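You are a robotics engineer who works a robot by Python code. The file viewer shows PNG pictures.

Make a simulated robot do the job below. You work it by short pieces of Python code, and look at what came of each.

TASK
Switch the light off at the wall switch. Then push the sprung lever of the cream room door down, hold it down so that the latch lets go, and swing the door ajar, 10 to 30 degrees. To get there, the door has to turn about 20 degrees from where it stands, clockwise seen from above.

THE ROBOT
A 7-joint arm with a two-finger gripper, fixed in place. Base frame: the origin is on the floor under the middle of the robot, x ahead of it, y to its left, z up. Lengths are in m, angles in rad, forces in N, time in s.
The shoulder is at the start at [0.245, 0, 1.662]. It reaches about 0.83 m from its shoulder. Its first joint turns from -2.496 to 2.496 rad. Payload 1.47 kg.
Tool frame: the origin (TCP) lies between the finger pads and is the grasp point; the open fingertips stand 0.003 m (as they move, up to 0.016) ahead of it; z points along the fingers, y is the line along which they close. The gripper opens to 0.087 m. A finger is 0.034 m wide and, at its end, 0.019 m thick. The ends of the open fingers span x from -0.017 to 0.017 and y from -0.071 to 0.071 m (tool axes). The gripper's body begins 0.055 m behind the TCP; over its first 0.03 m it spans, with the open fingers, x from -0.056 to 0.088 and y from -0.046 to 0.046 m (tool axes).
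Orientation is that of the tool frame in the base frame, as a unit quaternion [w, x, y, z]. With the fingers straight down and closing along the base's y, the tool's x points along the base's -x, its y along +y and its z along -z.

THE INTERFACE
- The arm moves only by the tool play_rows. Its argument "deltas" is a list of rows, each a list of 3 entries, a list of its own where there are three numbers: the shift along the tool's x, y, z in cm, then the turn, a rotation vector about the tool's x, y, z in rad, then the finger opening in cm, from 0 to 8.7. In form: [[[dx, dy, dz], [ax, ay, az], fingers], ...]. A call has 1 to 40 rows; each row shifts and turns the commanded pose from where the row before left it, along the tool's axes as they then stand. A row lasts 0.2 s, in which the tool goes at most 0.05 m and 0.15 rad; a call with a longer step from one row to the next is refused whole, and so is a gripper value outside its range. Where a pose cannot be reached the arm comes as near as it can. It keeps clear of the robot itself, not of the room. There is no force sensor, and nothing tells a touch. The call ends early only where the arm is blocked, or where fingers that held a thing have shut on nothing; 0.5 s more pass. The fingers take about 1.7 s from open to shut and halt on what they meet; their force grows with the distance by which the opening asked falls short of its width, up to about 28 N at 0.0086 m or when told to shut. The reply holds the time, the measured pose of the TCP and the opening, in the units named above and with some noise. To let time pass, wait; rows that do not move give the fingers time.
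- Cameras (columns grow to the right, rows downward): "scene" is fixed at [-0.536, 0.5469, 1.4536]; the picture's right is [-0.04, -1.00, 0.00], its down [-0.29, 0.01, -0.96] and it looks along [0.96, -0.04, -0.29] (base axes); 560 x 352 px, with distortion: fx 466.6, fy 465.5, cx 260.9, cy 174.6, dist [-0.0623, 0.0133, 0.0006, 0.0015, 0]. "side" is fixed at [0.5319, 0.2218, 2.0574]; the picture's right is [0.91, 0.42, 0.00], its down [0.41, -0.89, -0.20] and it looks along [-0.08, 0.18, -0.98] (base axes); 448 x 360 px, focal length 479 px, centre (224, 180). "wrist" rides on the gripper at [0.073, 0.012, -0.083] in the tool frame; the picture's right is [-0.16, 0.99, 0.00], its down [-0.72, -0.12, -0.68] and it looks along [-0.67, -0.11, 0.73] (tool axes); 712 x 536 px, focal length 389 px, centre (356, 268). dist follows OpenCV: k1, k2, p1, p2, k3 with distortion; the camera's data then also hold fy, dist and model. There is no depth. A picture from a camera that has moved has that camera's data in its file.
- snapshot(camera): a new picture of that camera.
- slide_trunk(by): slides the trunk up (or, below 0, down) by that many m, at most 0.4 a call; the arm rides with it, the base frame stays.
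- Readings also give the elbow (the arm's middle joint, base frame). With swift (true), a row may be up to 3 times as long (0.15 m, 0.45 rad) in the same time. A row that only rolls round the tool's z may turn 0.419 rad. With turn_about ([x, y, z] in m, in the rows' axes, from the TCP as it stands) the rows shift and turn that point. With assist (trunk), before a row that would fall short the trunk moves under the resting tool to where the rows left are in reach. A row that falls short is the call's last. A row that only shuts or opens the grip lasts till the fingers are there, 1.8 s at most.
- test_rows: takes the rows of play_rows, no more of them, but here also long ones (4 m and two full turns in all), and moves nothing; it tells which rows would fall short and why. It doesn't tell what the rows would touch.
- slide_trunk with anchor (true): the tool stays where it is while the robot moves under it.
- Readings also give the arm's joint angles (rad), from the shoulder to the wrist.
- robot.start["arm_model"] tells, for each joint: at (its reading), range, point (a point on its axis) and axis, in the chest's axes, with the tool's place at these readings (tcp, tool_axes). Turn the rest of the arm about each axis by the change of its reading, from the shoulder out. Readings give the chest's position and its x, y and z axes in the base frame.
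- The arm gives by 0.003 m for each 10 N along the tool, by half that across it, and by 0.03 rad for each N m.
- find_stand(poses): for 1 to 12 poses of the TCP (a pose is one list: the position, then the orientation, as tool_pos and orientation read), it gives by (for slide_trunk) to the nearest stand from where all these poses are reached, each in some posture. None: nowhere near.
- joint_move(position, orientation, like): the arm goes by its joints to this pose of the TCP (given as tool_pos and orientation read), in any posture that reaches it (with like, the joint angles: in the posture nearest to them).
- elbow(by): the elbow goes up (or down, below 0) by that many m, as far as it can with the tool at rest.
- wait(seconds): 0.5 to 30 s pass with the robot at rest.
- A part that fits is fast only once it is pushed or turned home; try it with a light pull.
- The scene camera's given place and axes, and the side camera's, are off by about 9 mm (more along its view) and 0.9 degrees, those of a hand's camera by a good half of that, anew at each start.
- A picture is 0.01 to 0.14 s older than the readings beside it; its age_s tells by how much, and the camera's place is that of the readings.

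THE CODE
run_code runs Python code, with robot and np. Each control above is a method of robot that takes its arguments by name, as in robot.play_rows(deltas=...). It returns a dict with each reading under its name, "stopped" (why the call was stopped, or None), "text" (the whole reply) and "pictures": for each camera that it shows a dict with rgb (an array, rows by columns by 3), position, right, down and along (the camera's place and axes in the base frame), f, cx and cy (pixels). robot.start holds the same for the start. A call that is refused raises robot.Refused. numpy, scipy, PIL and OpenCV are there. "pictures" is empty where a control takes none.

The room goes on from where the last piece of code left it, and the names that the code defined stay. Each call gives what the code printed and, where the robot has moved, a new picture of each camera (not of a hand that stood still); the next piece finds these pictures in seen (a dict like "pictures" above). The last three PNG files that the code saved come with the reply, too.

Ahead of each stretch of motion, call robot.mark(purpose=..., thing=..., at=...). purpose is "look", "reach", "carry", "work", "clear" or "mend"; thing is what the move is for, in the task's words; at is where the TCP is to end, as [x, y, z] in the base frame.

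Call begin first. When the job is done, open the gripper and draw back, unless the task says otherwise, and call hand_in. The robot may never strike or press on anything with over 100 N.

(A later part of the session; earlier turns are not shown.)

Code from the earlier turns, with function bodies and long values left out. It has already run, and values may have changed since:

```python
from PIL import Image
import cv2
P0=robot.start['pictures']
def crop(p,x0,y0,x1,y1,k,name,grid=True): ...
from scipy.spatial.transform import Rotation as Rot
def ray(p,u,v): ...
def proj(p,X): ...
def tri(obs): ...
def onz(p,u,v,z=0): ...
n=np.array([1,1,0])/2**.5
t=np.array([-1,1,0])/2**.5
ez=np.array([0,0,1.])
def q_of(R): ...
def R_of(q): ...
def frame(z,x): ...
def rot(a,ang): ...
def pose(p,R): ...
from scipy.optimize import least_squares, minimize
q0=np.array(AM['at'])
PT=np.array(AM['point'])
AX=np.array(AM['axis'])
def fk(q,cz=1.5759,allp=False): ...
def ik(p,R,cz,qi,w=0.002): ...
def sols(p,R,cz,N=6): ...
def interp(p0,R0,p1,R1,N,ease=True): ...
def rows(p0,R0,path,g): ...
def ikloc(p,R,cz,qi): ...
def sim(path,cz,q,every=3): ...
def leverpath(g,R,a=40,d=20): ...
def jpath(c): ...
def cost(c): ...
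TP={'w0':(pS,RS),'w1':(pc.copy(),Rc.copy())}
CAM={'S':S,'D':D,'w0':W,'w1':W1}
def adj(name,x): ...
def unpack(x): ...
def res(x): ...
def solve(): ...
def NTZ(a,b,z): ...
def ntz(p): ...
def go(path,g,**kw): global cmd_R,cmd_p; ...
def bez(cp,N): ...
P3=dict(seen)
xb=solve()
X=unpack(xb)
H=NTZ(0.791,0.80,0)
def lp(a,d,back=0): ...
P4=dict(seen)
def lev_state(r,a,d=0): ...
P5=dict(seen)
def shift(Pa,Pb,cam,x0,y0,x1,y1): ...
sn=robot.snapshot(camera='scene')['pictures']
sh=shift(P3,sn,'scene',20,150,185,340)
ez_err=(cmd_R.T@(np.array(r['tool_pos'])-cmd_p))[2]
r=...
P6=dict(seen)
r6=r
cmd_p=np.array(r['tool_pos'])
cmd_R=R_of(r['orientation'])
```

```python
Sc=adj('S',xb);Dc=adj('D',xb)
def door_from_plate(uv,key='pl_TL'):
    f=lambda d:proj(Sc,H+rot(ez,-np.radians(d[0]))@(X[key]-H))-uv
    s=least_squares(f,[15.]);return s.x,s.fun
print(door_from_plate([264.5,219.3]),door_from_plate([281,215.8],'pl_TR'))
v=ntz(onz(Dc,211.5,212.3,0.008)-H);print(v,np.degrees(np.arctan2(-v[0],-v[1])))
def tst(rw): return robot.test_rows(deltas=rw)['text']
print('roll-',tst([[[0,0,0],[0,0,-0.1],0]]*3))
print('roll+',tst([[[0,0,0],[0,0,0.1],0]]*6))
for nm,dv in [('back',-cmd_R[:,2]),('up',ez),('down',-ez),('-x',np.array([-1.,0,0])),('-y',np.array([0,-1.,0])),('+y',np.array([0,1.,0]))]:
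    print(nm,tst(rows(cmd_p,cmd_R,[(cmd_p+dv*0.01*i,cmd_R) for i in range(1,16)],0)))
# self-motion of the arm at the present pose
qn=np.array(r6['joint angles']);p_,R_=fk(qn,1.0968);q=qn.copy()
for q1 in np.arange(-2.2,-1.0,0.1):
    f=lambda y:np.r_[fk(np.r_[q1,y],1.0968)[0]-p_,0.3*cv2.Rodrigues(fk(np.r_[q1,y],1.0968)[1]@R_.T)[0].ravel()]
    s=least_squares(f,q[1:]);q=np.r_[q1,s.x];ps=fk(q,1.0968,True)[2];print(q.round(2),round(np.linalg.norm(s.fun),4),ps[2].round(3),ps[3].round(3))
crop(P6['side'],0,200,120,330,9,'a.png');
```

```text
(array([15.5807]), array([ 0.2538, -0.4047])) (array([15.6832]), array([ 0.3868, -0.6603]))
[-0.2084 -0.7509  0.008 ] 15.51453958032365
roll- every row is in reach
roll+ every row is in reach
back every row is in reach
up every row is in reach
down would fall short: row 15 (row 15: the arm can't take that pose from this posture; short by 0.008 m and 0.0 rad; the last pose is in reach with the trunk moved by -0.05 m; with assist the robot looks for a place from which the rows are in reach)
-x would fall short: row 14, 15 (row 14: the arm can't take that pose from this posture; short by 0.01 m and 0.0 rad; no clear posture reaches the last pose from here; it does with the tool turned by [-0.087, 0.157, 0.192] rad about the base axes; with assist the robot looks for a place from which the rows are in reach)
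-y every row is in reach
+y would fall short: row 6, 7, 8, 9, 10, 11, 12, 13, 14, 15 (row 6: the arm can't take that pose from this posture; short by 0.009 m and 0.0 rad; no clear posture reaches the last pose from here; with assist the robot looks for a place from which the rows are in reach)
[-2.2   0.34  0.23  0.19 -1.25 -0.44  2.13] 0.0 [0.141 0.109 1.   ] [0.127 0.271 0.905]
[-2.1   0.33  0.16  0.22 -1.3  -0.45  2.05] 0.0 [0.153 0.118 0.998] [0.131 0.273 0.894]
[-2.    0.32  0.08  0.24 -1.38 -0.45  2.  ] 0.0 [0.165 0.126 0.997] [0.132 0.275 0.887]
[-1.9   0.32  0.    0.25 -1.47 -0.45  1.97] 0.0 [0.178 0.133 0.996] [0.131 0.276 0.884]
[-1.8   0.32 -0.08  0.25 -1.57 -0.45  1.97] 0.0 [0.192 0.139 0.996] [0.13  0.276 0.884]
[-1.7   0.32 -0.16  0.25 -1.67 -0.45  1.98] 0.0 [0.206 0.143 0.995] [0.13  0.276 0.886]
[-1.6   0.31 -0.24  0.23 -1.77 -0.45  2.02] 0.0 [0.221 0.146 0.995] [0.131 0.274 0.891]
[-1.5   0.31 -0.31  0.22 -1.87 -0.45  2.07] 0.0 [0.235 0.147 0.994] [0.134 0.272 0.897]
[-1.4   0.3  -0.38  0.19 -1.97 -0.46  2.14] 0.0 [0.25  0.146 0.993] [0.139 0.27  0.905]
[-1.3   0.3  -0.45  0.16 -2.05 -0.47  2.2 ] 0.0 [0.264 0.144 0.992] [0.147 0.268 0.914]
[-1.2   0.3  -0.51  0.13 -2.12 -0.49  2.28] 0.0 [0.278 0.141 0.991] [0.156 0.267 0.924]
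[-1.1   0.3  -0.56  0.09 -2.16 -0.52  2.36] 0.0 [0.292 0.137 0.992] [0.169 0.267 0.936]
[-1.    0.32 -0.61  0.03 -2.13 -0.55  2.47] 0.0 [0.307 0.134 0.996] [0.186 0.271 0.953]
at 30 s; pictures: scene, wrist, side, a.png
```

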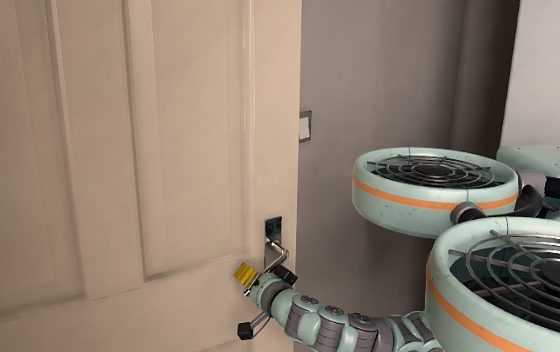

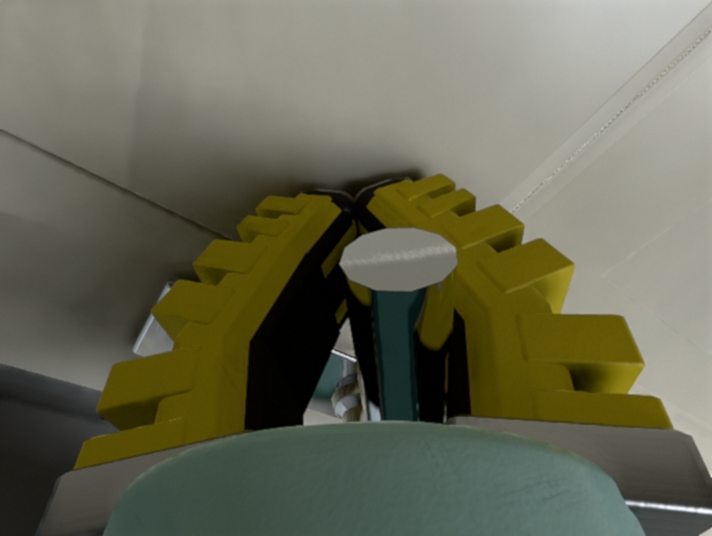

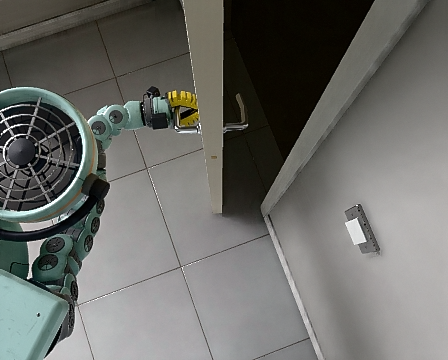

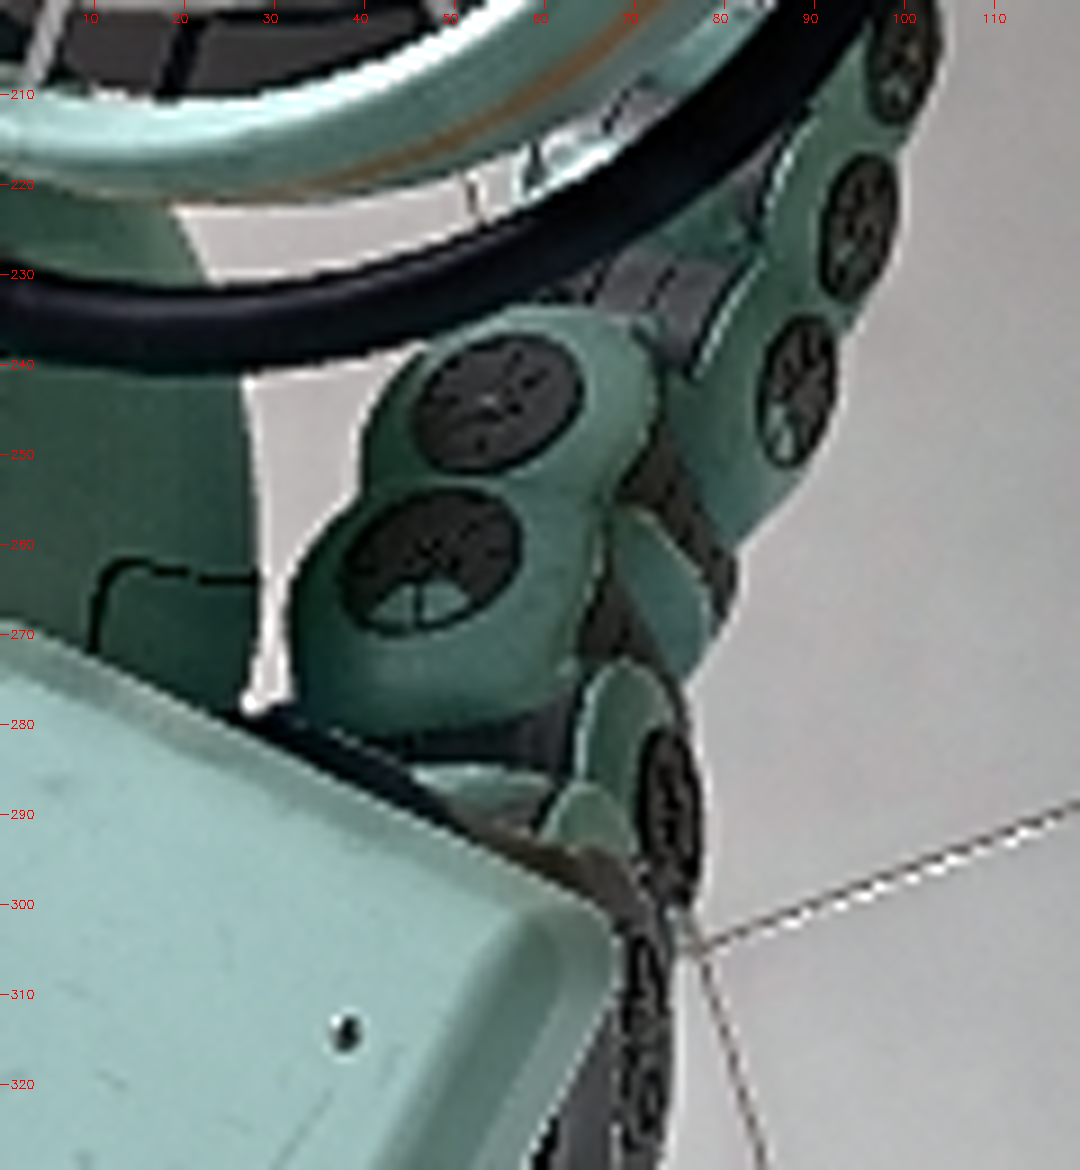

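```python
robot.mark(purpose="mend",thing="cream room door",at=cmd_p.tolist())
r=robot.elbow(by=-0.02);print(r['text']);print(1000*(np.array(r['tool_pos'])-cmd_p))
```

```text
time_s: 29.9
tool_pos: [0.311, 0.5494, 0.969]
orientation: [0.546, 0.09, 0.704, 0.446]
gripper_width: 0.0
joint angles: [-2.119, 0.33, 0.176, 0.216, -1.29, -0.447, 2.058]
elbow: [0.1489, 0.2857, 0.9277]
trunk travel left (down, up): [-0.472, 0.768]
chest position: [-0.0001, 0.0003, 1.0968]
chest axes: [[1.0, 0.0, -0.0002], [0.0, 1.0, 0.0006], [0.0002, -0.0006, 1.0]]
[0.2 0.1 0.2]
at 30 s; pictures: scene, wrist, side
```

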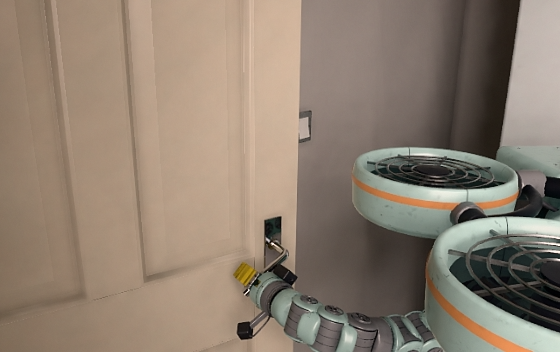

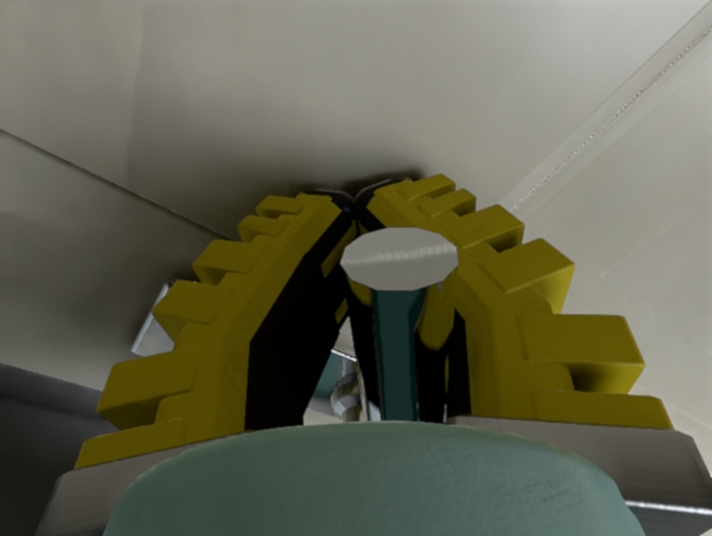

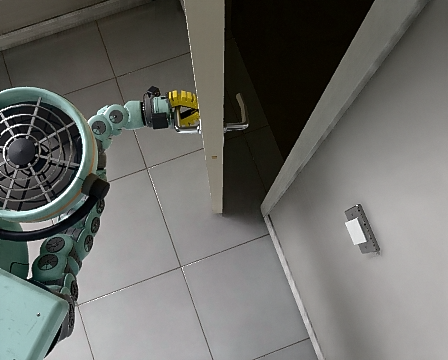

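```python
path=[lp(a,d) for a,d in[(35,13.3),(33,13.6),(30.5,13.95),(28,14.3),(25.5,14.6)]]
robot.mark(purpose="work",thing="cream room door",at=lp(0,17.6)[0].tolist())
tr=tst(rows(cmd_p,cmd_R,path,0));print(tr)
if 'every row' in tr:
    r=go(path,0.0);print(fk(np.array(r['joint angles']),r['chest position'][2],True)[2][1:4])
```

```text
every row is in reach
time_s: 31.4
tool_pos: [0.2939, 0.5472, 0.9865]
orientation: [0.512, 0.162, 0.687, 0.489]
gripper_width: 0.0
joint angles: [-2.133, 0.354, 0.15, 0.199, -1.365, -0.464, 2.253]
elbow: [0.1323, 0.2857, 0.9382]
joints allow a turn about the tool's z of: [0.698, -0.175]
trunk travel left (down, up): [-0.472, 0.768]
chest position: [0.0001, 0.0, 1.0968]
chest axes: [[1.0, 0.0, 0.0], [0.0, 1.0, 0.0003], [0.0, -0.0003, 1.0]]
ntz [0.5947 0.1791 0.9865] err mm [ 1.2008 -1.7059  2.0866] rot err [-0.0016 -0.0027  0.0003]
[[0.2056 0.0625 1.0472]
 [0.1469 0.1179 1.0037]
 [0.1121 0.2773 0.9106]]
at 31 s; pictures: scene, wrist, side
```

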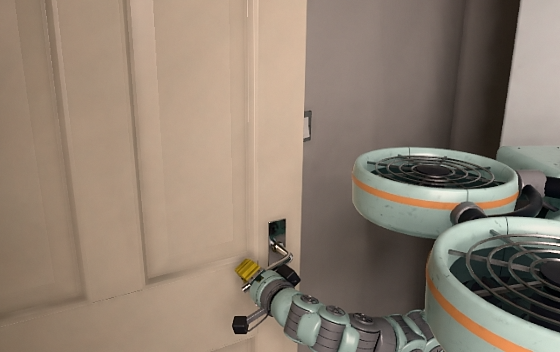

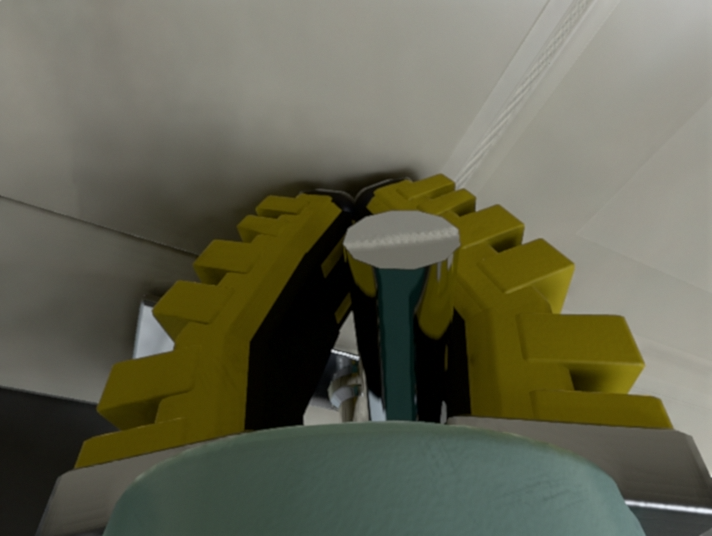

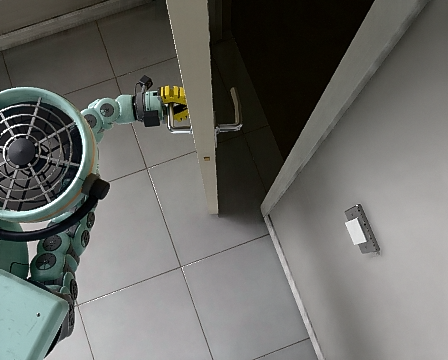

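```python
P7=dict(seen)
Image.fromarray(np.hstack([crop(P['side'],0,220,90,310,8,None) for P in(P6,P7)])).save('a.png')
path=[lp(a,d) for a,d in[(23.5,14.8),(20.5,15.1),(17,15.45),(13.5,15.8),(10,16.15),(7,16.45),(4.5,16.7),(2.5,16.9),(1,17.0)]]
print(tst(rows(cmd_p,cmd_R,path+[lp(1,17,b) for b in(0.02,0.04,0.06,0.08,0.10,0.12,0.14)],0)))
```

```text
every row is in reach
at 31 s; pictures: scene, wrist, side, a.png
```

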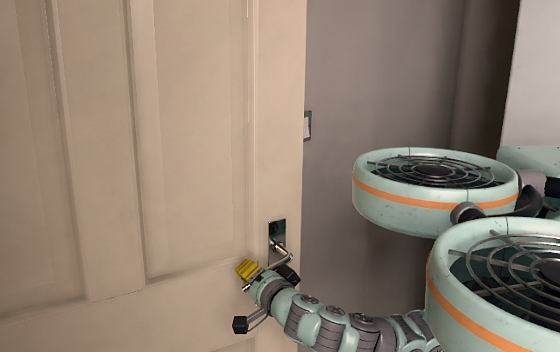

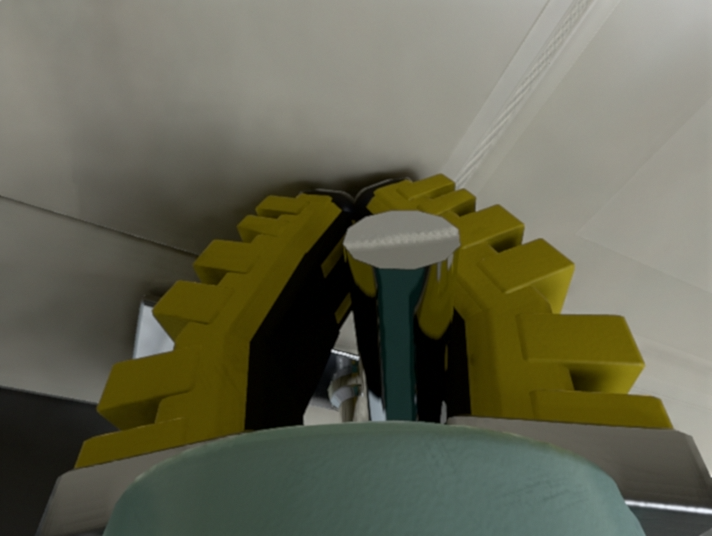

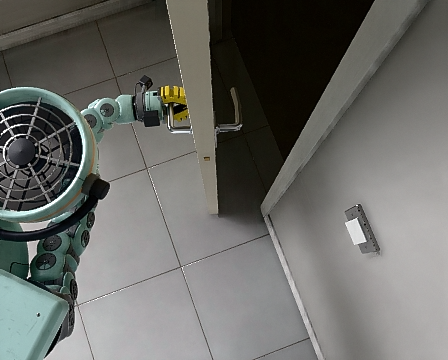

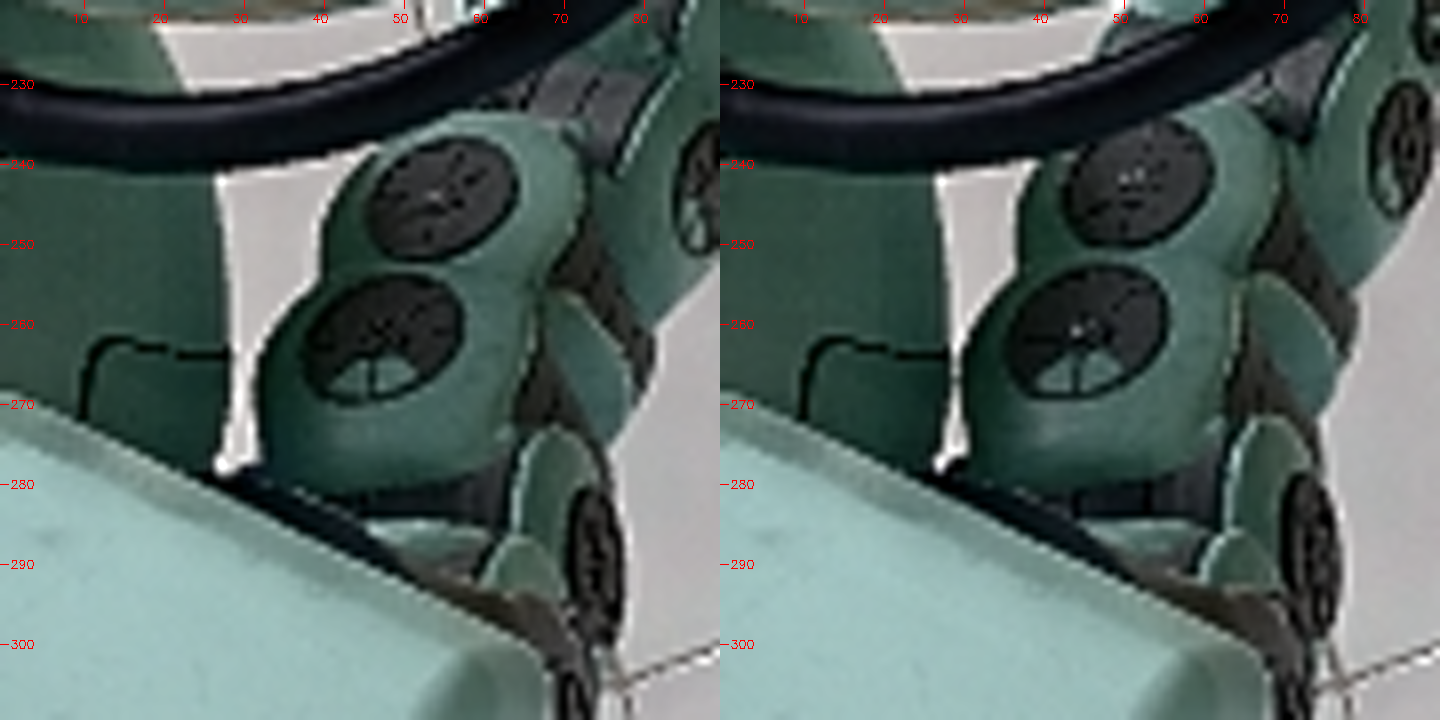

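```python
path=[lp(a,d) for a,d in[(23.5,14.8),(20.5,15.1),(17,15.4),(13.5,15.7),(10,16.0),(7,16.3),(4.5,16.5),(2.5,16.65),(1,16.7)]]
robot.mark(purpose="work",thing="cream room door",at=path[-1][0].tolist())
r=go(path,0.0);print(fk(np.array(r['joint angles']),r['chest position'][2],True)[2][1:4])
```

```text
time_s: 32.5
tool_pos: [0.2858, 0.5489, 0.9959]
orientation: [0.488, 0.203, 0.678, 0.511]
gripper_width: 0.0
joint angles: [-2.129, 0.372, 0.134, 0.188, -1.396, -0.471, 2.358]
elbow: [0.1261, 0.2886, 0.9475]
joints allow a turn about the tool's z of: [0.524, 0.0]
trunk travel left (down, up): [-0.472, 0.768]
chest position: [0.0002, 0.0001, 1.0968]
chest axes: [[1.0, 0.0, 0.0001], [0.0, 1.0, 0.0004], [-0.0001, -0.0004, 1.0]]
stopped in row 4: the arm was blocked; the commanded pose is now the measured one
ntz [0.5902 0.186  0.9959] err mm [ 16.9456 -10.0481 -23.0427] rot err [-0.3101  0.0907  0.0236]
[[0.2059 0.0627 1.0472]
 [0.1462 0.1202 1.0079]
 [0.1038 0.282  0.9225]]
at 32 s; pictures: scene, wrist, side
```

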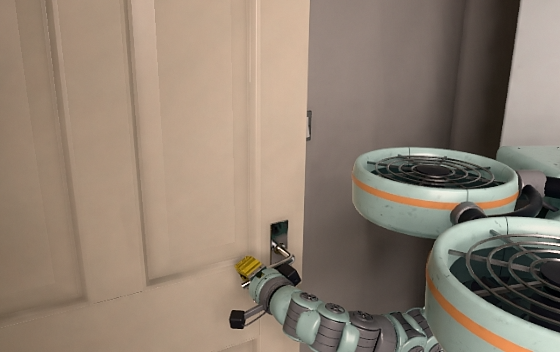

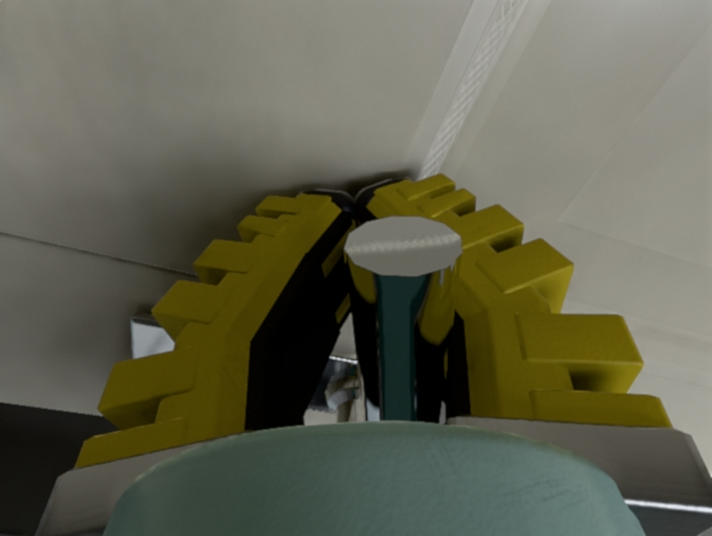

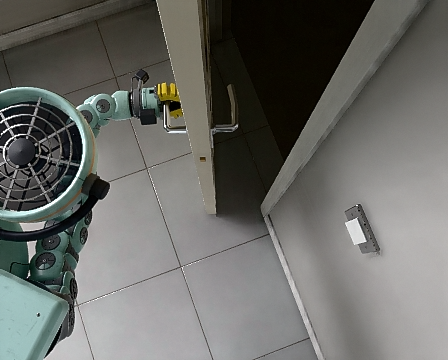

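```python
P8=dict(seen);r8=r
cmd_p=np.array(r['tool_pos']);cmd_R=R_of(r['orientation']);q8=np.array(r['joint angles']);cz=1.0968
s=least_squares(lambda y:np.r_[lp(*y)[0]-cmd_p,0.1*Rot.from_matrix(cmd_R@lp(*y)[1].T).as_rotvec()],[18,15]);print(s.x,s.fun);a8,d8=s.x
def jac(q):
    p,R=fk(q,cz);J=np.zeros((6,7))
    for i in range(7):
        dq=np.zeros(7);dq[i]=1e-4;p2,R2=fk(q+dq,cz);J[:,i]=np.r_[p2-p,Rot.from_matrix(R2@R.T).as_rotvec()]/1e-4
    return J
def track(q,p0,R0,path,w):
    pm,Rm=fk(q,cz);out=[]
    for p,R in path:
        p=p+pm-p0;R=R@R0.T@Rm
        for it in range(4):
            P,RR=fk(q,cz);e=np.r_[p-P,Rot.from_matrix(R@RR.T).as_rotvec()];J=jac(q)*w
            q=q+w*(J.T@np.linalg.solve(J@J.T+1e-6*np.eye(6),e))
        out.append(q)
    return out
segs=[([-1.909,0.442,0.248,0.044,-1.51,-0.218,2.416],[0.4258,0.6283,0.9708],[0.507,0.003,0.707,0.493]),
([-2.119,0.33,0.175,0.218,-1.29,-0.447,2.058],[0.3108,0.5493,0.9688],[0.546,0.09,0.704,0.446]),
([-2.133,0.354,0.15,0.199,-1.365,-0.464,2.253],[0.2939,0.5472,0.9865],[0.512,0.162,0.687,0.489]),
(q8,cmd_p,r['orientation'])]
for w in(np.ones(7),1/np.linalg.norm(AX,axis=1)):
    for A,B in zip(segs[:-1],segs[1:]):
        pa=interp(np.array(A[1]),R_of(A[2]),np.array(B[1]),R_of(B[2]),20,False)
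        print(track(np.array(A[0]),np.array(A[1]),R_of(A[2]),pa,w)[-1].round(3),np.array(B[0]))
Image.fromarray(np.hstack([crop(P['side'],0,220,90,310,8,None) for P in(P7,P8)])).save('a.png')
```

```text
[18.5403 15.0118] [ 0.     -0.0002 -0.0021 -0.0016 -0.0007 -0.0006]
[-2.526  0.436  0.449  0.018 -1.408 -0.356  2.486] [-2.119  0.33   0.175  0.218 -1.29  -0.447  2.058]
[-2.107  0.346  0.136  0.218 -1.367 -0.467  2.206] [-2.133  0.354  0.15   0.199 -1.365 -0.464  2.253]
[-2.113  0.368  0.122  0.193 -1.403 -0.474  2.346] [-2.129  0.372  0.134  0.188 -1.396 -0.471  2.358]
[-2.527  0.433  0.45   0.024 -1.393 -0.357  2.468] [-2.119  0.33   0.175  0.218 -1.29  -0.447  2.058]
[-2.124  0.347  0.149  0.214 -1.355 -0.466  2.216] [-2.133  0.354  0.15   0.199 -1.365 -0.464  2.253]
[-2.12   0.368  0.128  0.192 -1.399 -0.473  2.351] [-2.129  0.372  0.134  0.188 -1.396 -0.471  2.358]
at 32 s; pictures: a.png
```

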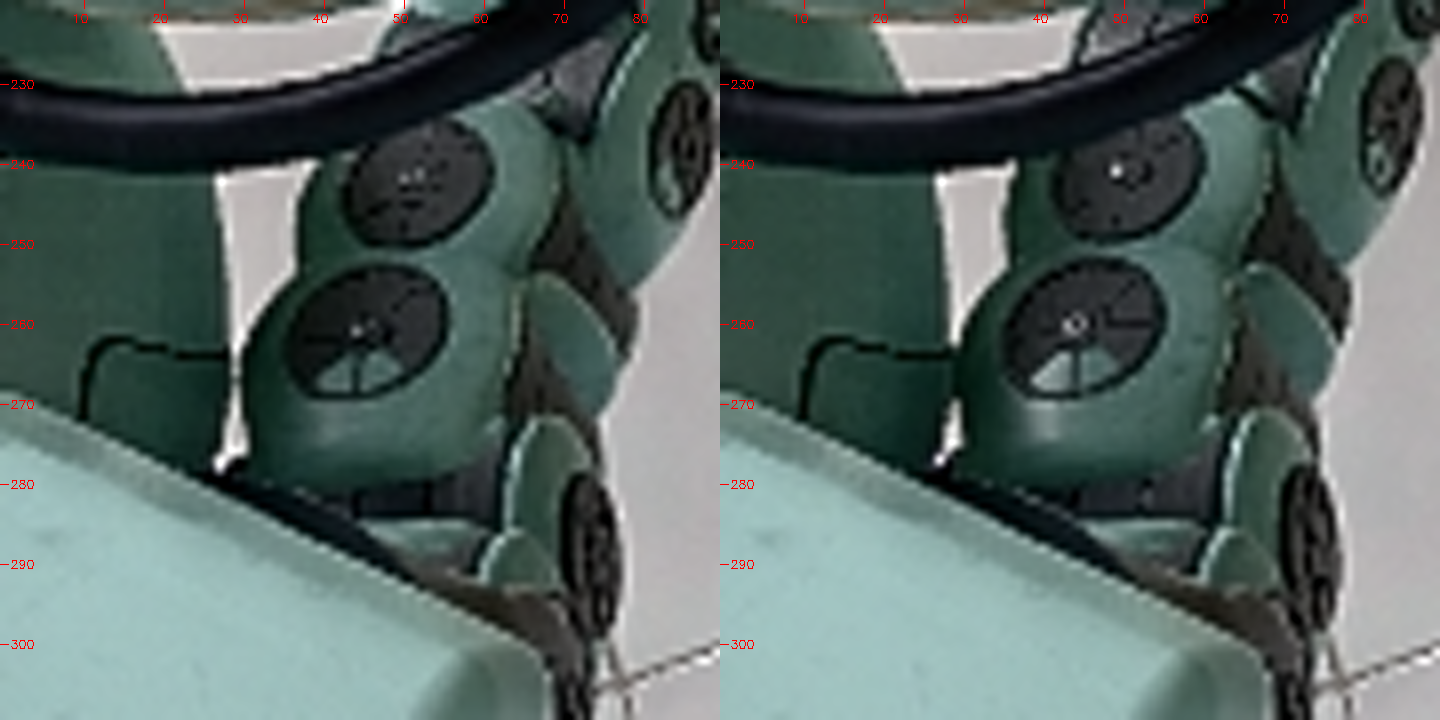

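```python
wv=1/np.linalg.norm(AX,axis=1)
def linkT(q,k):
    R=np.eye(3);p=np.zeros(3)
    for i in range(k):
        Ri=cv2.Rodrigues(AX[i]*(q[i]-q0[i]))[0];p=p+R@(PT[i]-Ri@PT[i]);R=R@Ri
    return p+[0,0,cz],R
for z in(1.0,1.03,1.06,1.09):print(onz(Dc,29,266,z),onz(Dc,44,261,z),onz(Dc,19,222,z),onz(Dc,26,241,z))
NP=onz(Dc,29,266,1.04);p_,R_=linkT(q8,2);NPl=R_.T@(NP-p_)
o,dr=ray(Dc,29,266);o2,dr2=ray(Dc,30,266);nrm=dr2-dr;nrm/=np.linalg.norm(nrm);print('normal',nrm)
def clr(q):
    p_,R_=linkT(q,2);return round(float(1000*(R_@NPl+p_-NP)@nrm),1)
print([clr(np.array(s_[0])) for s_ in segs])
td=rot(ez,-np.radians(17.6))@t;nd=rot(ez,-np.radians(17.6))@n
for nm,dv,rv in [('fwd',nd,0*ez),('back',-nd,0*ez),('tip',td,0*ez),('root',-td,0*ez),('up',ez,0*ez),('down',-ez,0*ez),('roll+',0*ez,nd),('yaw+',0*ez,ez),('yaw-',0*ez,-ez),('pitch+',0*ez,td),('pitch-',0*ez,-td)]:
    pa=[(cmd_p+dv*0.005*i,Rot.from_rotvec(rv*0.025*i).as_matrix()@cmd_R) for i in range(1,13)]
    Q=track(q8,cmd_p,cmd_R,pa,wv);print(nm,[clr(q) for q in Q[1::2]],Q[-1].round(2))
Q=track(q8,cmd_p,cmd_R,[lp(a,15) for a in np.linspace(18,1,12)],wv);print('lever up',[clr(q) for q in Q[1::2]],Q[-1].round(2))
```

```text
[0.1475 0.0652 1.    ] [0.1715 0.0882 1.    ] [0.0805 0.1387 1.    ] [0.115  0.1091 1.    ]
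[0.1586 0.0697 1.03  ] [0.1819 0.092  1.03  ] [0.0935 0.1411 1.03  ] [0.127  0.1123 1.03  ]
[0.1696 0.0742 1.06  ] [0.1923 0.0958 1.06  ] [0.1064 0.1434 1.06  ] [0.139  0.1155 1.06  ]
[0.1807 0.0786 1.09  ] [0.2026 0.0996 1.09  ] [0.1194 0.1458 1.09  ] [0.151  0.1188 1.09  ]
normal [ 0.8387  0.4017 -0.3678]
[19.0, 2.4, 0.3, 0.0]
fwd [2.5, 5.1, 7.9, 10.9, 14.2, 17.7] [-1.94  0.4   0.08  0.14 -1.45 -0.43  2.46]
back [-2.3, -4.5, -6.6, -8.6, -10.5, -12.3] [-2.27  0.36  0.14  0.21 -1.42 -0.52  2.32]
tip [3.7, 8.4, 14.7, 24.4, 35.0, 88.0] [-7.52  2.41 -4.08  1.06  4.77  4.02 15.48]
root [-3.0, -5.2, -6.8, -7.8, -8.2, -8.1] [-2.26  0.28  0.29  0.33 -1.11 -0.52  2.06]
up [-1.1, -2.2, -3.2, -4.0, -4.8, -5.6] [-2.17  0.42  0.17  0.2  -1.35 -0.47  2.16]
down [1.2, 2.6, 4.0, 5.6, 7.4, 9.3] [-2.04  0.35  0.06  0.14 -1.5  -0.47  2.64]
roll+ [0.7, 1.3, 2.0, 2.7, 3.3, 3.9] [-2.09  0.37  0.1   0.19 -1.44 -0.47  2.65]
yaw+ [-2.5, -4.3, -5.5, -6.0, -6.0, -5.3] [-2.22  0.29  0.29  0.33 -0.9  -0.44  1.98]
yaw- [3.1, 7.0, 12.2, 19.7, 45.0, -62.1] [-3.19  0.41  0.9   0.14 -1.57 -0.39  2.46]
pitch+ [-1.4, -2.5, -3.4, -4.2, -4.7, -5.1] [-2.17  0.41  0.19  0.23 -1.06 -0.52  2.06]
pitch- [1.6, 3.4, 5.3, 7.5, 9.8, 12.4] [-2.01  0.35  0.05  0.11 -1.83 -0.47  2.79]
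lever up [0.5, 1.0, 1.5, 1.8, 2.1, 2.4] [-2.1   0.39  0.11  0.2  -1.41 -0.47  2.59]
at 32 s; pictures: none, as the robot has not moved
```

```python
def lp2(a,yaw,tip,back=0,down=0,pitch=0):
    p,R=lp(a,d8);Ry=rot(ez,-np.radians(yaw));c_=p-0.02*R[:,2]
    return c_+Ry@(p-c_)+tip*td-back*nd-down*ez,rot(td,-np.radians(pitch))@Ry@R
up_path=[lp2(a,y,tp) for a,y,tp in[(16.5,.4,.0015),(14.5,.9,.003),(12,1.4,.0045),(9.5,1.8,.006),(7,2.2,.007),(4.5,2.4,.008),(2.5,2.5,.009),(1,2.5,.010)]]
for tipm,yawm in((0.025,2.5),(0.035,2.5),(0.045,0),(0.06,-4)):
    out_path=[lp2(1,2.5+(yawm-2.5)*s,0.010+(tipm-0.01)*(1-(1-s)**2),0.10*s) for s in np.linspace(0,1,11)[1:]]
    Q=track(q8,cmd_p,cmd_R,up_path+out_path,wv)
    print(tipm,yawm,[clr(q) for q in Q],Q[-1].round(2),np.max(Q,0).round(2),np.min(Q,0).round(2))
    print(tst(rows(cmd_p,cmd_R,up_path+out_path,0)))
```

```text
0.025 2.5 [1.3, 2.7, 4.1, 5.4, 6.6, 7.5, 8.2, 8.7, 7.4, 6.1, 4.7, 3.4, 2.0, 0.6, -0.8, -2.3, -3.8, -5.3] [-2.17  0.42 -0.    0.13 -1.6  -0.56  2.79] [-2.02  0.42  0.12  0.18 -1.41 -0.47  2.79] [-2.17  0.37 -0.    0.13 -1.6  -0.56  2.42]
every row is in reach
0.035 2.5 [1.3, 2.7, 4.1, 5.4, 6.6, 7.5, 8.2, 8.7, 8.2, 7.7, 7.1, 6.5, 5.7, 4.9, 4.0, 2.8, 1.6, 0.1] [-2.1   0.44 -0.05  0.09 -1.61 -0.57  2.89] [-2.02  0.44  0.12  0.18 -1.41 -0.47  2.89] [-2.11  0.37 -0.05  0.09 -1.61 -0.57  2.42]
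every row is in reach
0.045 0 [1.3, 2.7, 4.1, 5.4, 6.6, 7.5, 8.2, 8.7, 8.8, 8.8, 8.8, 8.6, 8.4, 7.9, 7.1, 6.0, 4.5, 2.7] [-2.07  0.45 -0.07  0.07 -1.61 -0.56  2.93] [-2.02  0.45  0.12  0.18 -1.41 -0.47  2.93] [-2.11  0.37 -0.07  0.07 -1.61 -0.56  2.42]
every row is in reach
0.06 -4 [1.3, 2.7, 4.1, 5.4, 6.6, 7.5, 8.2, 8.7, 9.6, 10.6, 11.5, 12.4, 13.1, 13.5, 13.3, 12.2, 10.1, 7.4] [-2.02  0.46 -0.1   0.05 -1.61 -0.54  2.98] [-1.96  0.46  0.12  0.18 -1.41 -0.47  3.02] [-2.11  0.37 -0.11  0.04 -1.61 -0.54  2.42]
would fall short: row 14 (row 14: joint 7 at its end (1 is at the shoulder); short by 0.013 m and 0.0 rad; the last pose is in reach with the trunk moved by -0.05 m; with assist the robot looks for a place from which the rows are in reach)
at 32 s; pictures: scene, wrist, side
```

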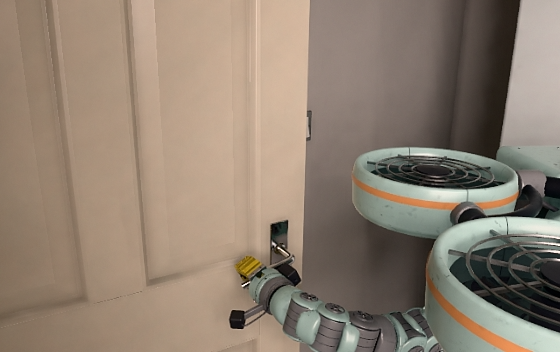

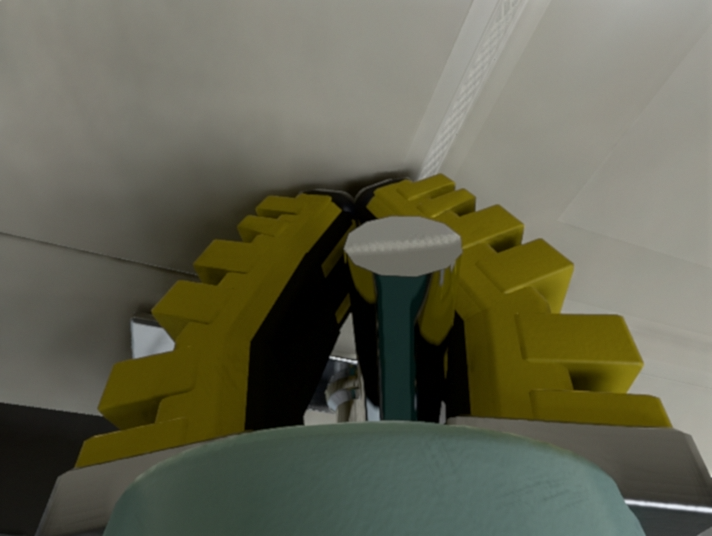

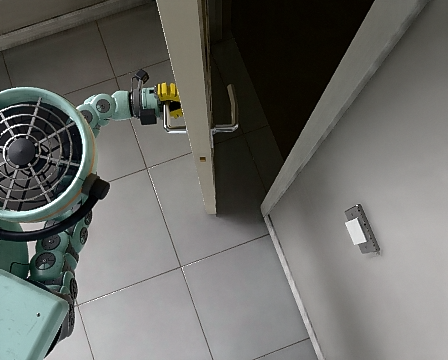

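```python
robot.mark(purpose="work",thing="lever of the cream room door",at=up_path[-1][0].tolist())
r=go(up_path,0.0);print(clr(np.array(r['joint angles'])))
```

```text
time_s: 34.6
tool_pos: [0.2793, 0.5592, 1.0174]
orientation: [0.411, 0.321, 0.63, 0.576]
gripper_width: 0.0
joint angles: [-2.082, 0.433, 0.089, 0.122, -1.496, -0.482, 2.773]
elbow: [0.117, 0.3021, 0.9823]
joints allow a turn about the tool's z of: [0.175, -0.175]
trunk travel left (down, up): [-0.472, 0.768]
chest position: [0.0001, -0.0002, 1.0968]
chest axes: [[1.0, 0.0, 0.0], [0.0, 1.0, 0.0], [0.0, 0.0, 1.0]]
ntz [0.5929 0.1979 1.0174] err mm [-1.0323 -0.711  -1.5427] rot err [-0.0004 -0.0007  0.    ]
2.3
at 35 s; pictures: scene, wrist, side
```

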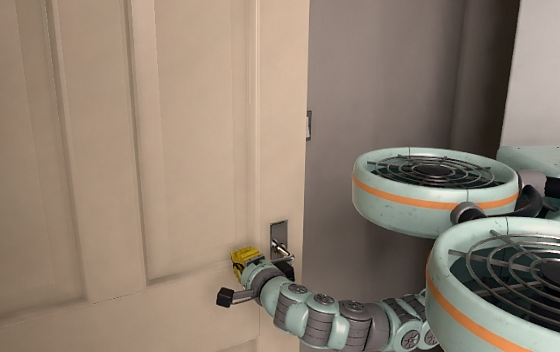

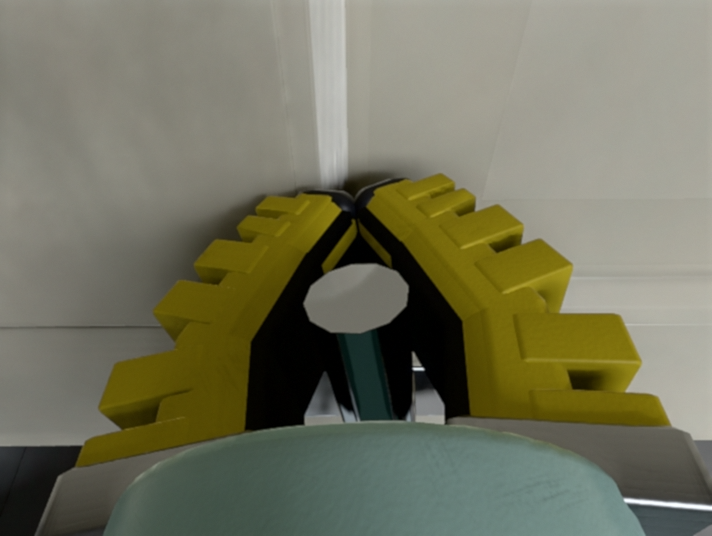

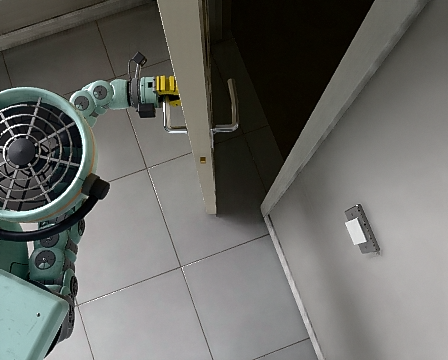

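```python
P9=dict(seen);q9=np.array(r['joint angles'])
def outp(tipm,yawm,back=0.09,N=10,down=0):
    return [lp2(1,2.5+(yawm-2.5)*s,0.010+(tipm-0.01)*(0.5*s+0.5*(1-(1-s)**2)),back*s,down*s*s) for s in np.linspace(0,1,N+1)[1:]]
for args in((0.05,0),(0.055,0),(0.06,-2),(0.065,-4),(0.07,-6),(0.08,-10),(0.04,5),(0.03,8),(0.05,0,0.09,10,0.015)):
    Q=track(q9,cmd_p,cmd_R,outp(*args),wv)
    print(args,[clr(q) for q in Q],Q[-1].round(2),'|',tst(rows(cmd_p,cmd_R,outp(*args),6))[:110])
```

```text
(0.05, 0) [3.0, 3.8, 4.5, 5.3, 6.1, 6.9, 7.8, 8.8, 10.1, 12.5] [-1.96  0.49 -0.14  0.01 -1.59 -0.57  3.07] | would fall short: row 8, 10 (row 8: joint 7 at its end (1 is at the shoulder); short by 0.011 m and 0.0 rad; n
(0.055, 0) [3.5, 4.8, 6.2, 7.7, 9.3, 11.4, 14.4, 18.1, 10.7, 10.2] [-1.98  0.48 -0.12  0.02 -1.61 -0.57  3.03] | would fall short: row 6, 7, 9 (row 6: joint 7 at its end (1 is at the shoulder); short by 0.009 m and 0.0 rad;
(0.06, -2) [3.7, 5.1, 6.5, 8.1, 9.8, 11.9, 14.8, 17.1, 13.9, 32.9] [-1.73  0.56 -0.33 -0.14 -1.53 -0.61  3.41] | would fall short: row 7, 9 (row 7: joint 7 at its end (1 is at the shoulder); short by 0.011 m and 0.0 rad; no
(0.065, -4) [3.8, 5.3, 6.9, 8.5, 10.3, 12.3, 15.2, 16.1, 12.6, 25.5] [-1.81  0.53 -0.24 -0.07 -1.57 -0.57  3.28] | would fall short: row 7, 9 (row 7: joint 7 at its end (1 is at the shoulder); short by 0.012 m and 0.017 rad; 
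(0.07, -6) [3.9, 5.6, 7.2, 9.0, 10.8, 12.9, 15.6, 15.5, 13.5, 26.8] [-1.81  0.51 -0.24 -0.05 -1.6  -0.56  3.23] | would fall short: row 7, 9 (row 7: joint 7 at its end (1 is at the shoulder); short by 0.011 m and 0.017 rad; 
(0.08, -10) [4.2, 6.1, 8.0, 9.9, 12.0, 14.1, 16.7, 17.6, 16.4, 17.2] [-1.9   0.53 -0.18 -0.08 -1.59 -0.52  3.29] | would fall short: row 7 (row 7: the arm would meet the robot's body; short by 0.009 m and 0.017 rad; the last 
(0.04, 5) [3.0, 3.7, 4.6, 5.5, 6.6, 8.1, 10.0, 13.6, 20.7, 21.1] [-1.87  0.5  -0.2  -0.03 -1.58 -0.62  3.16] | would fall short: row 6, 8, 10 (row 6: joint 7 at its end (1 is at the shoulder); short by 0.007 m and 0.0 rad
(0.03, 8) [2.6, 2.9, 3.3, 3.9, 4.6, 5.6, 7.0, 9.1, 14.2, 8.4] [-2.    0.48 -0.11  0.02 -1.6  -0.61  3.04] | would fall short: row 7, 8, 9, 10 (row 7: joint 7 at its end (1 is at the shoulder); short by 0.009 m and 0.01
(0.05, 0, 0.09, 10, 0.015) [3.1, 3.9, 4.7, 5.6, 6.6, 7.8, 9.2, 11.1, 15.0, 17.2] [-1.91  0.48 -0.17 -0.01 -1.59 -0.58  3.14] | would fall short: row 7, 9, 10 (row 7: joint 7 at its end (1 is at the shoulder); short by 0.008 m and 0.0 rad
at 35 s; pictures: scene, wrist, side
```

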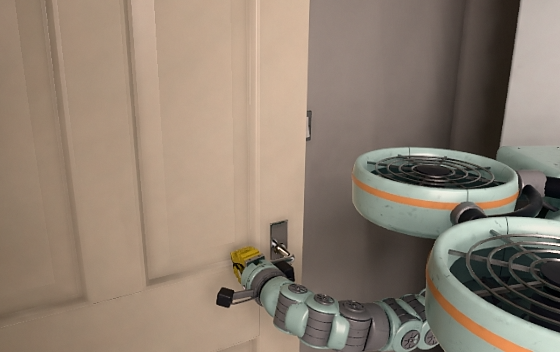

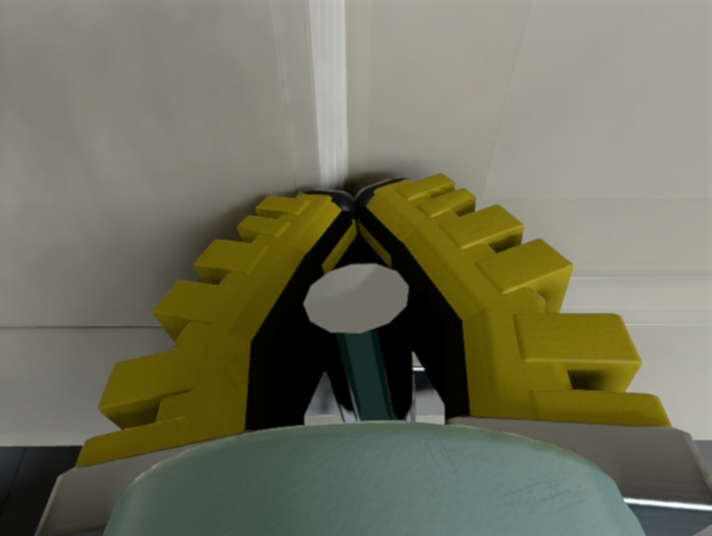

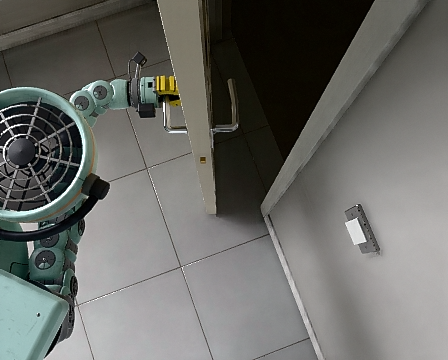

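```python
for args in((0.046,0,0.085),(0.043,0,0.085),(0.04,0,0.085),(0.05,-2,0.085),(0.055,-4,0.085),(0.06,-6,0.085),(0.07,-10,0.085)):
    Q=track(q9,cmd_p,cmd_R,outp(*args),wv)
    print(args,[clr(q) for q in Q],Q[-1].round(2),'|',tst(rows(cmd_p,cmd_R,outp(*args),8.7))[:110])
```

```text
(0.046, 0, 0.085) [2.8, 3.2, 3.7, 4.1, 4.4, 4.7, 5.0, 5.1, 5.2, 5.2] [-2.04  0.47 -0.07  0.05 -1.6  -0.55  2.97] | every row is in reach
(0.043, 0, 0.085) [2.5, 2.6, 2.8, 2.8, 2.8, 2.8, 2.6, 2.4, 2.1, 1.6] [-2.08  0.46 -0.04  0.06 -1.59 -0.55  2.93] | every row is in reach
(0.04, 0, 0.085) [2.2, 2.1, 1.9, 1.6, 1.3, 1.0, 0.5, -0.0, -0.6, -1.4] [-2.11  0.45 -0.02  0.08 -1.59 -0.54  2.89] | every row is in reach
(0.05, -2, 0.085) [2.8, 3.3, 3.7, 4.0, 4.2, 4.4, 4.4, 4.3, 3.9, 3.4] [-2.06  0.46 -0.06  0.06 -1.6  -0.54  2.94] | every row is in reach
(0.055, -4, 0.085) [2.9, 3.5, 4.0, 4.4, 4.6, 4.7, 4.7, 4.4, 3.8, 3.0] [-2.06  0.46 -0.05  0.06 -1.59 -0.52  2.93] | every row is in reach
(0.06, -6, 0.085) [3.0, 3.7, 4.3, 4.7, 5.0, 5.1, 5.0, 4.6, 3.8, 2.7] [-2.07  0.46 -0.05  0.07 -1.59 -0.51  2.92] | every row is in reach
(0.07, -10, 0.085) [3.3, 4.2, 4.9, 5.5, 5.9, 6.0, 5.7, 5.0, 3.9, 2.5] [-2.07  0.46 -0.04  0.07 -1.58 -0.49  2.9 ] | every row is in reach
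at 35 s; pictures: scene, wrist, side
```

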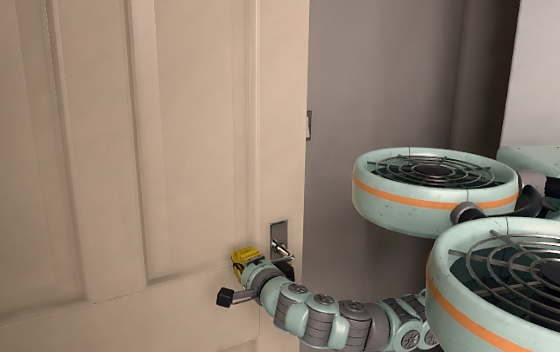

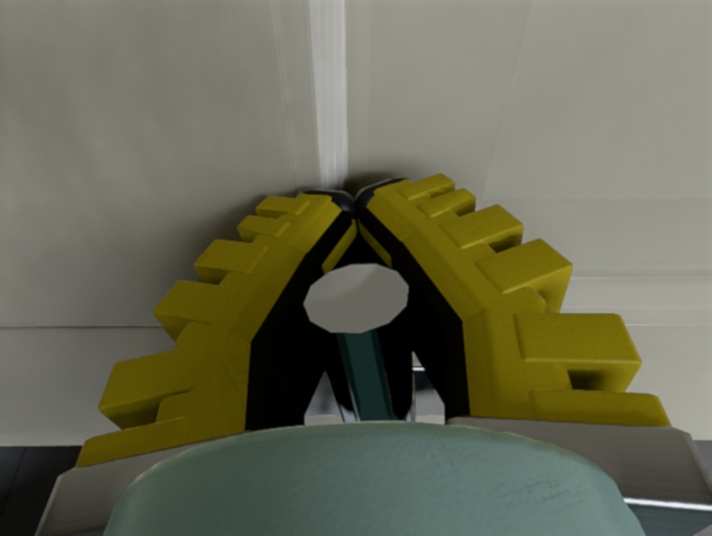

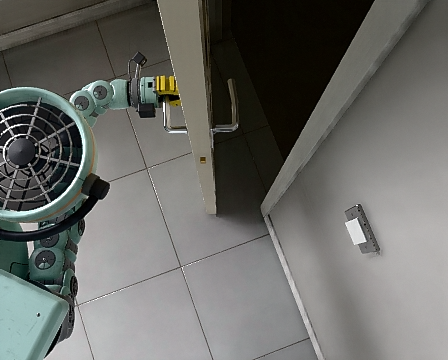

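```python
path=outp(0.046,0,0.085)
robot.mark(purpose="clear",thing="lever of the cream room door",at=path[-1][0].tolist())
r=go([(cmd_p,cmd_R)]+path,8.7);print(clr(np.array(r['joint angles'])))
```

```text
time_s: 39.5
tool_pos: [0.1886, 0.5503, 1.0173]
orientation: [0.399, 0.307, 0.637, 0.584]
gripper_width: 0.0865
joint angles: [-2.033, 0.515, -0.072, -0.003, -1.573, -0.552, 3.03]
elbow: [0.0667, 0.2932, 1.0244]
joints allow a turn about the tool's z of: [0.0, 0.0]
trunk travel left (down, up): [-0.472, 0.768]
chest position: [0.0002, -0.0002, 1.0968]
chest axes: [[1.0, 0.0, 0.0001], [0.0, 1.0, 0.0], [-0.0001, 0.0, 1.0]]
ntz [0.5225 0.2558 1.0173] err mm [-1.5686 -3.7237 -1.6427] rot err [-0.0019  0.0003 -0.0011]
4.2
at 40 s; pictures: scene, wrist, side
```

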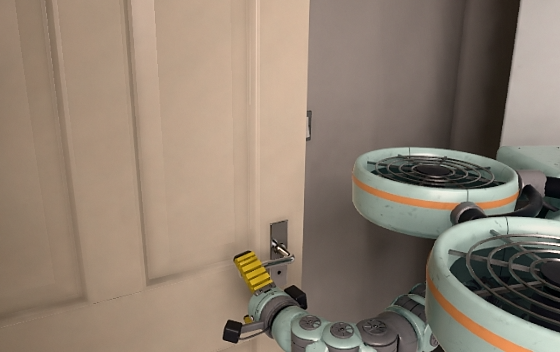

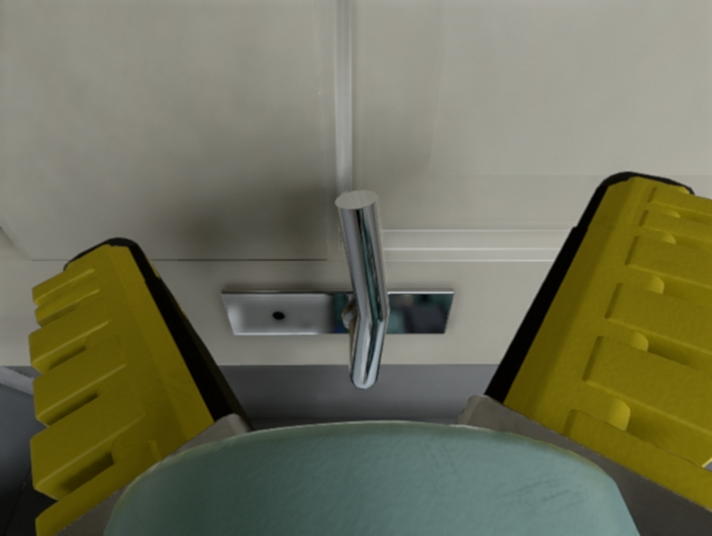

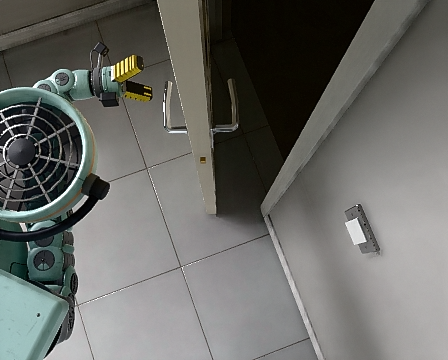

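```python
import time
P10=dict(seen);CAM['w4']=P10['wrist'];TP['w4']=(np.array(r['tool_pos']),R_of(r['orientation']));C4=adj('w4',xb)
ob={'pl_TL':(454,290),'pl_TR':(445,333.5),'pl_BL':(222,293),'pl_BR':(234,335),'key':(278.5,315.5)}
s=least_squares(lambda d:np.concatenate([proj(C4,H+rot(ez,-np.radians(d[0]))@(X[k]-H))-uv for k,uv in ob.items()]),[17.]);print('wrist',s.x,s.fun.round(1))
v=ntz(onz(Dc,205.5,213.8,0.008)-H);print('side',np.degrees(np.arctan2(-v[0],-v[1])))
tipw=H+rot(ez,-np.radians(s.x[0]))@(X['lev_tip']-H);print('lever tip in tool',TP['w4'][1].T@(tipw-TP['w4'][0]))
time.sleep(2)
sn=robot.snapshot(camera='scene')['pictures'];print('drift px',shift(P9,sn,'scene',20,100,185,340),shift(P10,sn,'scene',20,100,185,340))
Image.fromarray(np.hstack([crop(P['side'],335,195,390,260,10,None) for P in(P0,P10)]+[crop(P10['side'],180,170,235,235,10,None)])).save('a.png')
```

```text
wrist [17.6668] [-0.9  2.4 -1.  -0.6 -0.3 -0.1  0.  -1.3  0.3  0.2]
side 17.42131543790141
lever tip in tool [-0.0115 -0.0028  0.0472]
drift px [ 0.0081 -0.0588] [0.0006 0.0043]
at 40 s; pictures: a.png
```

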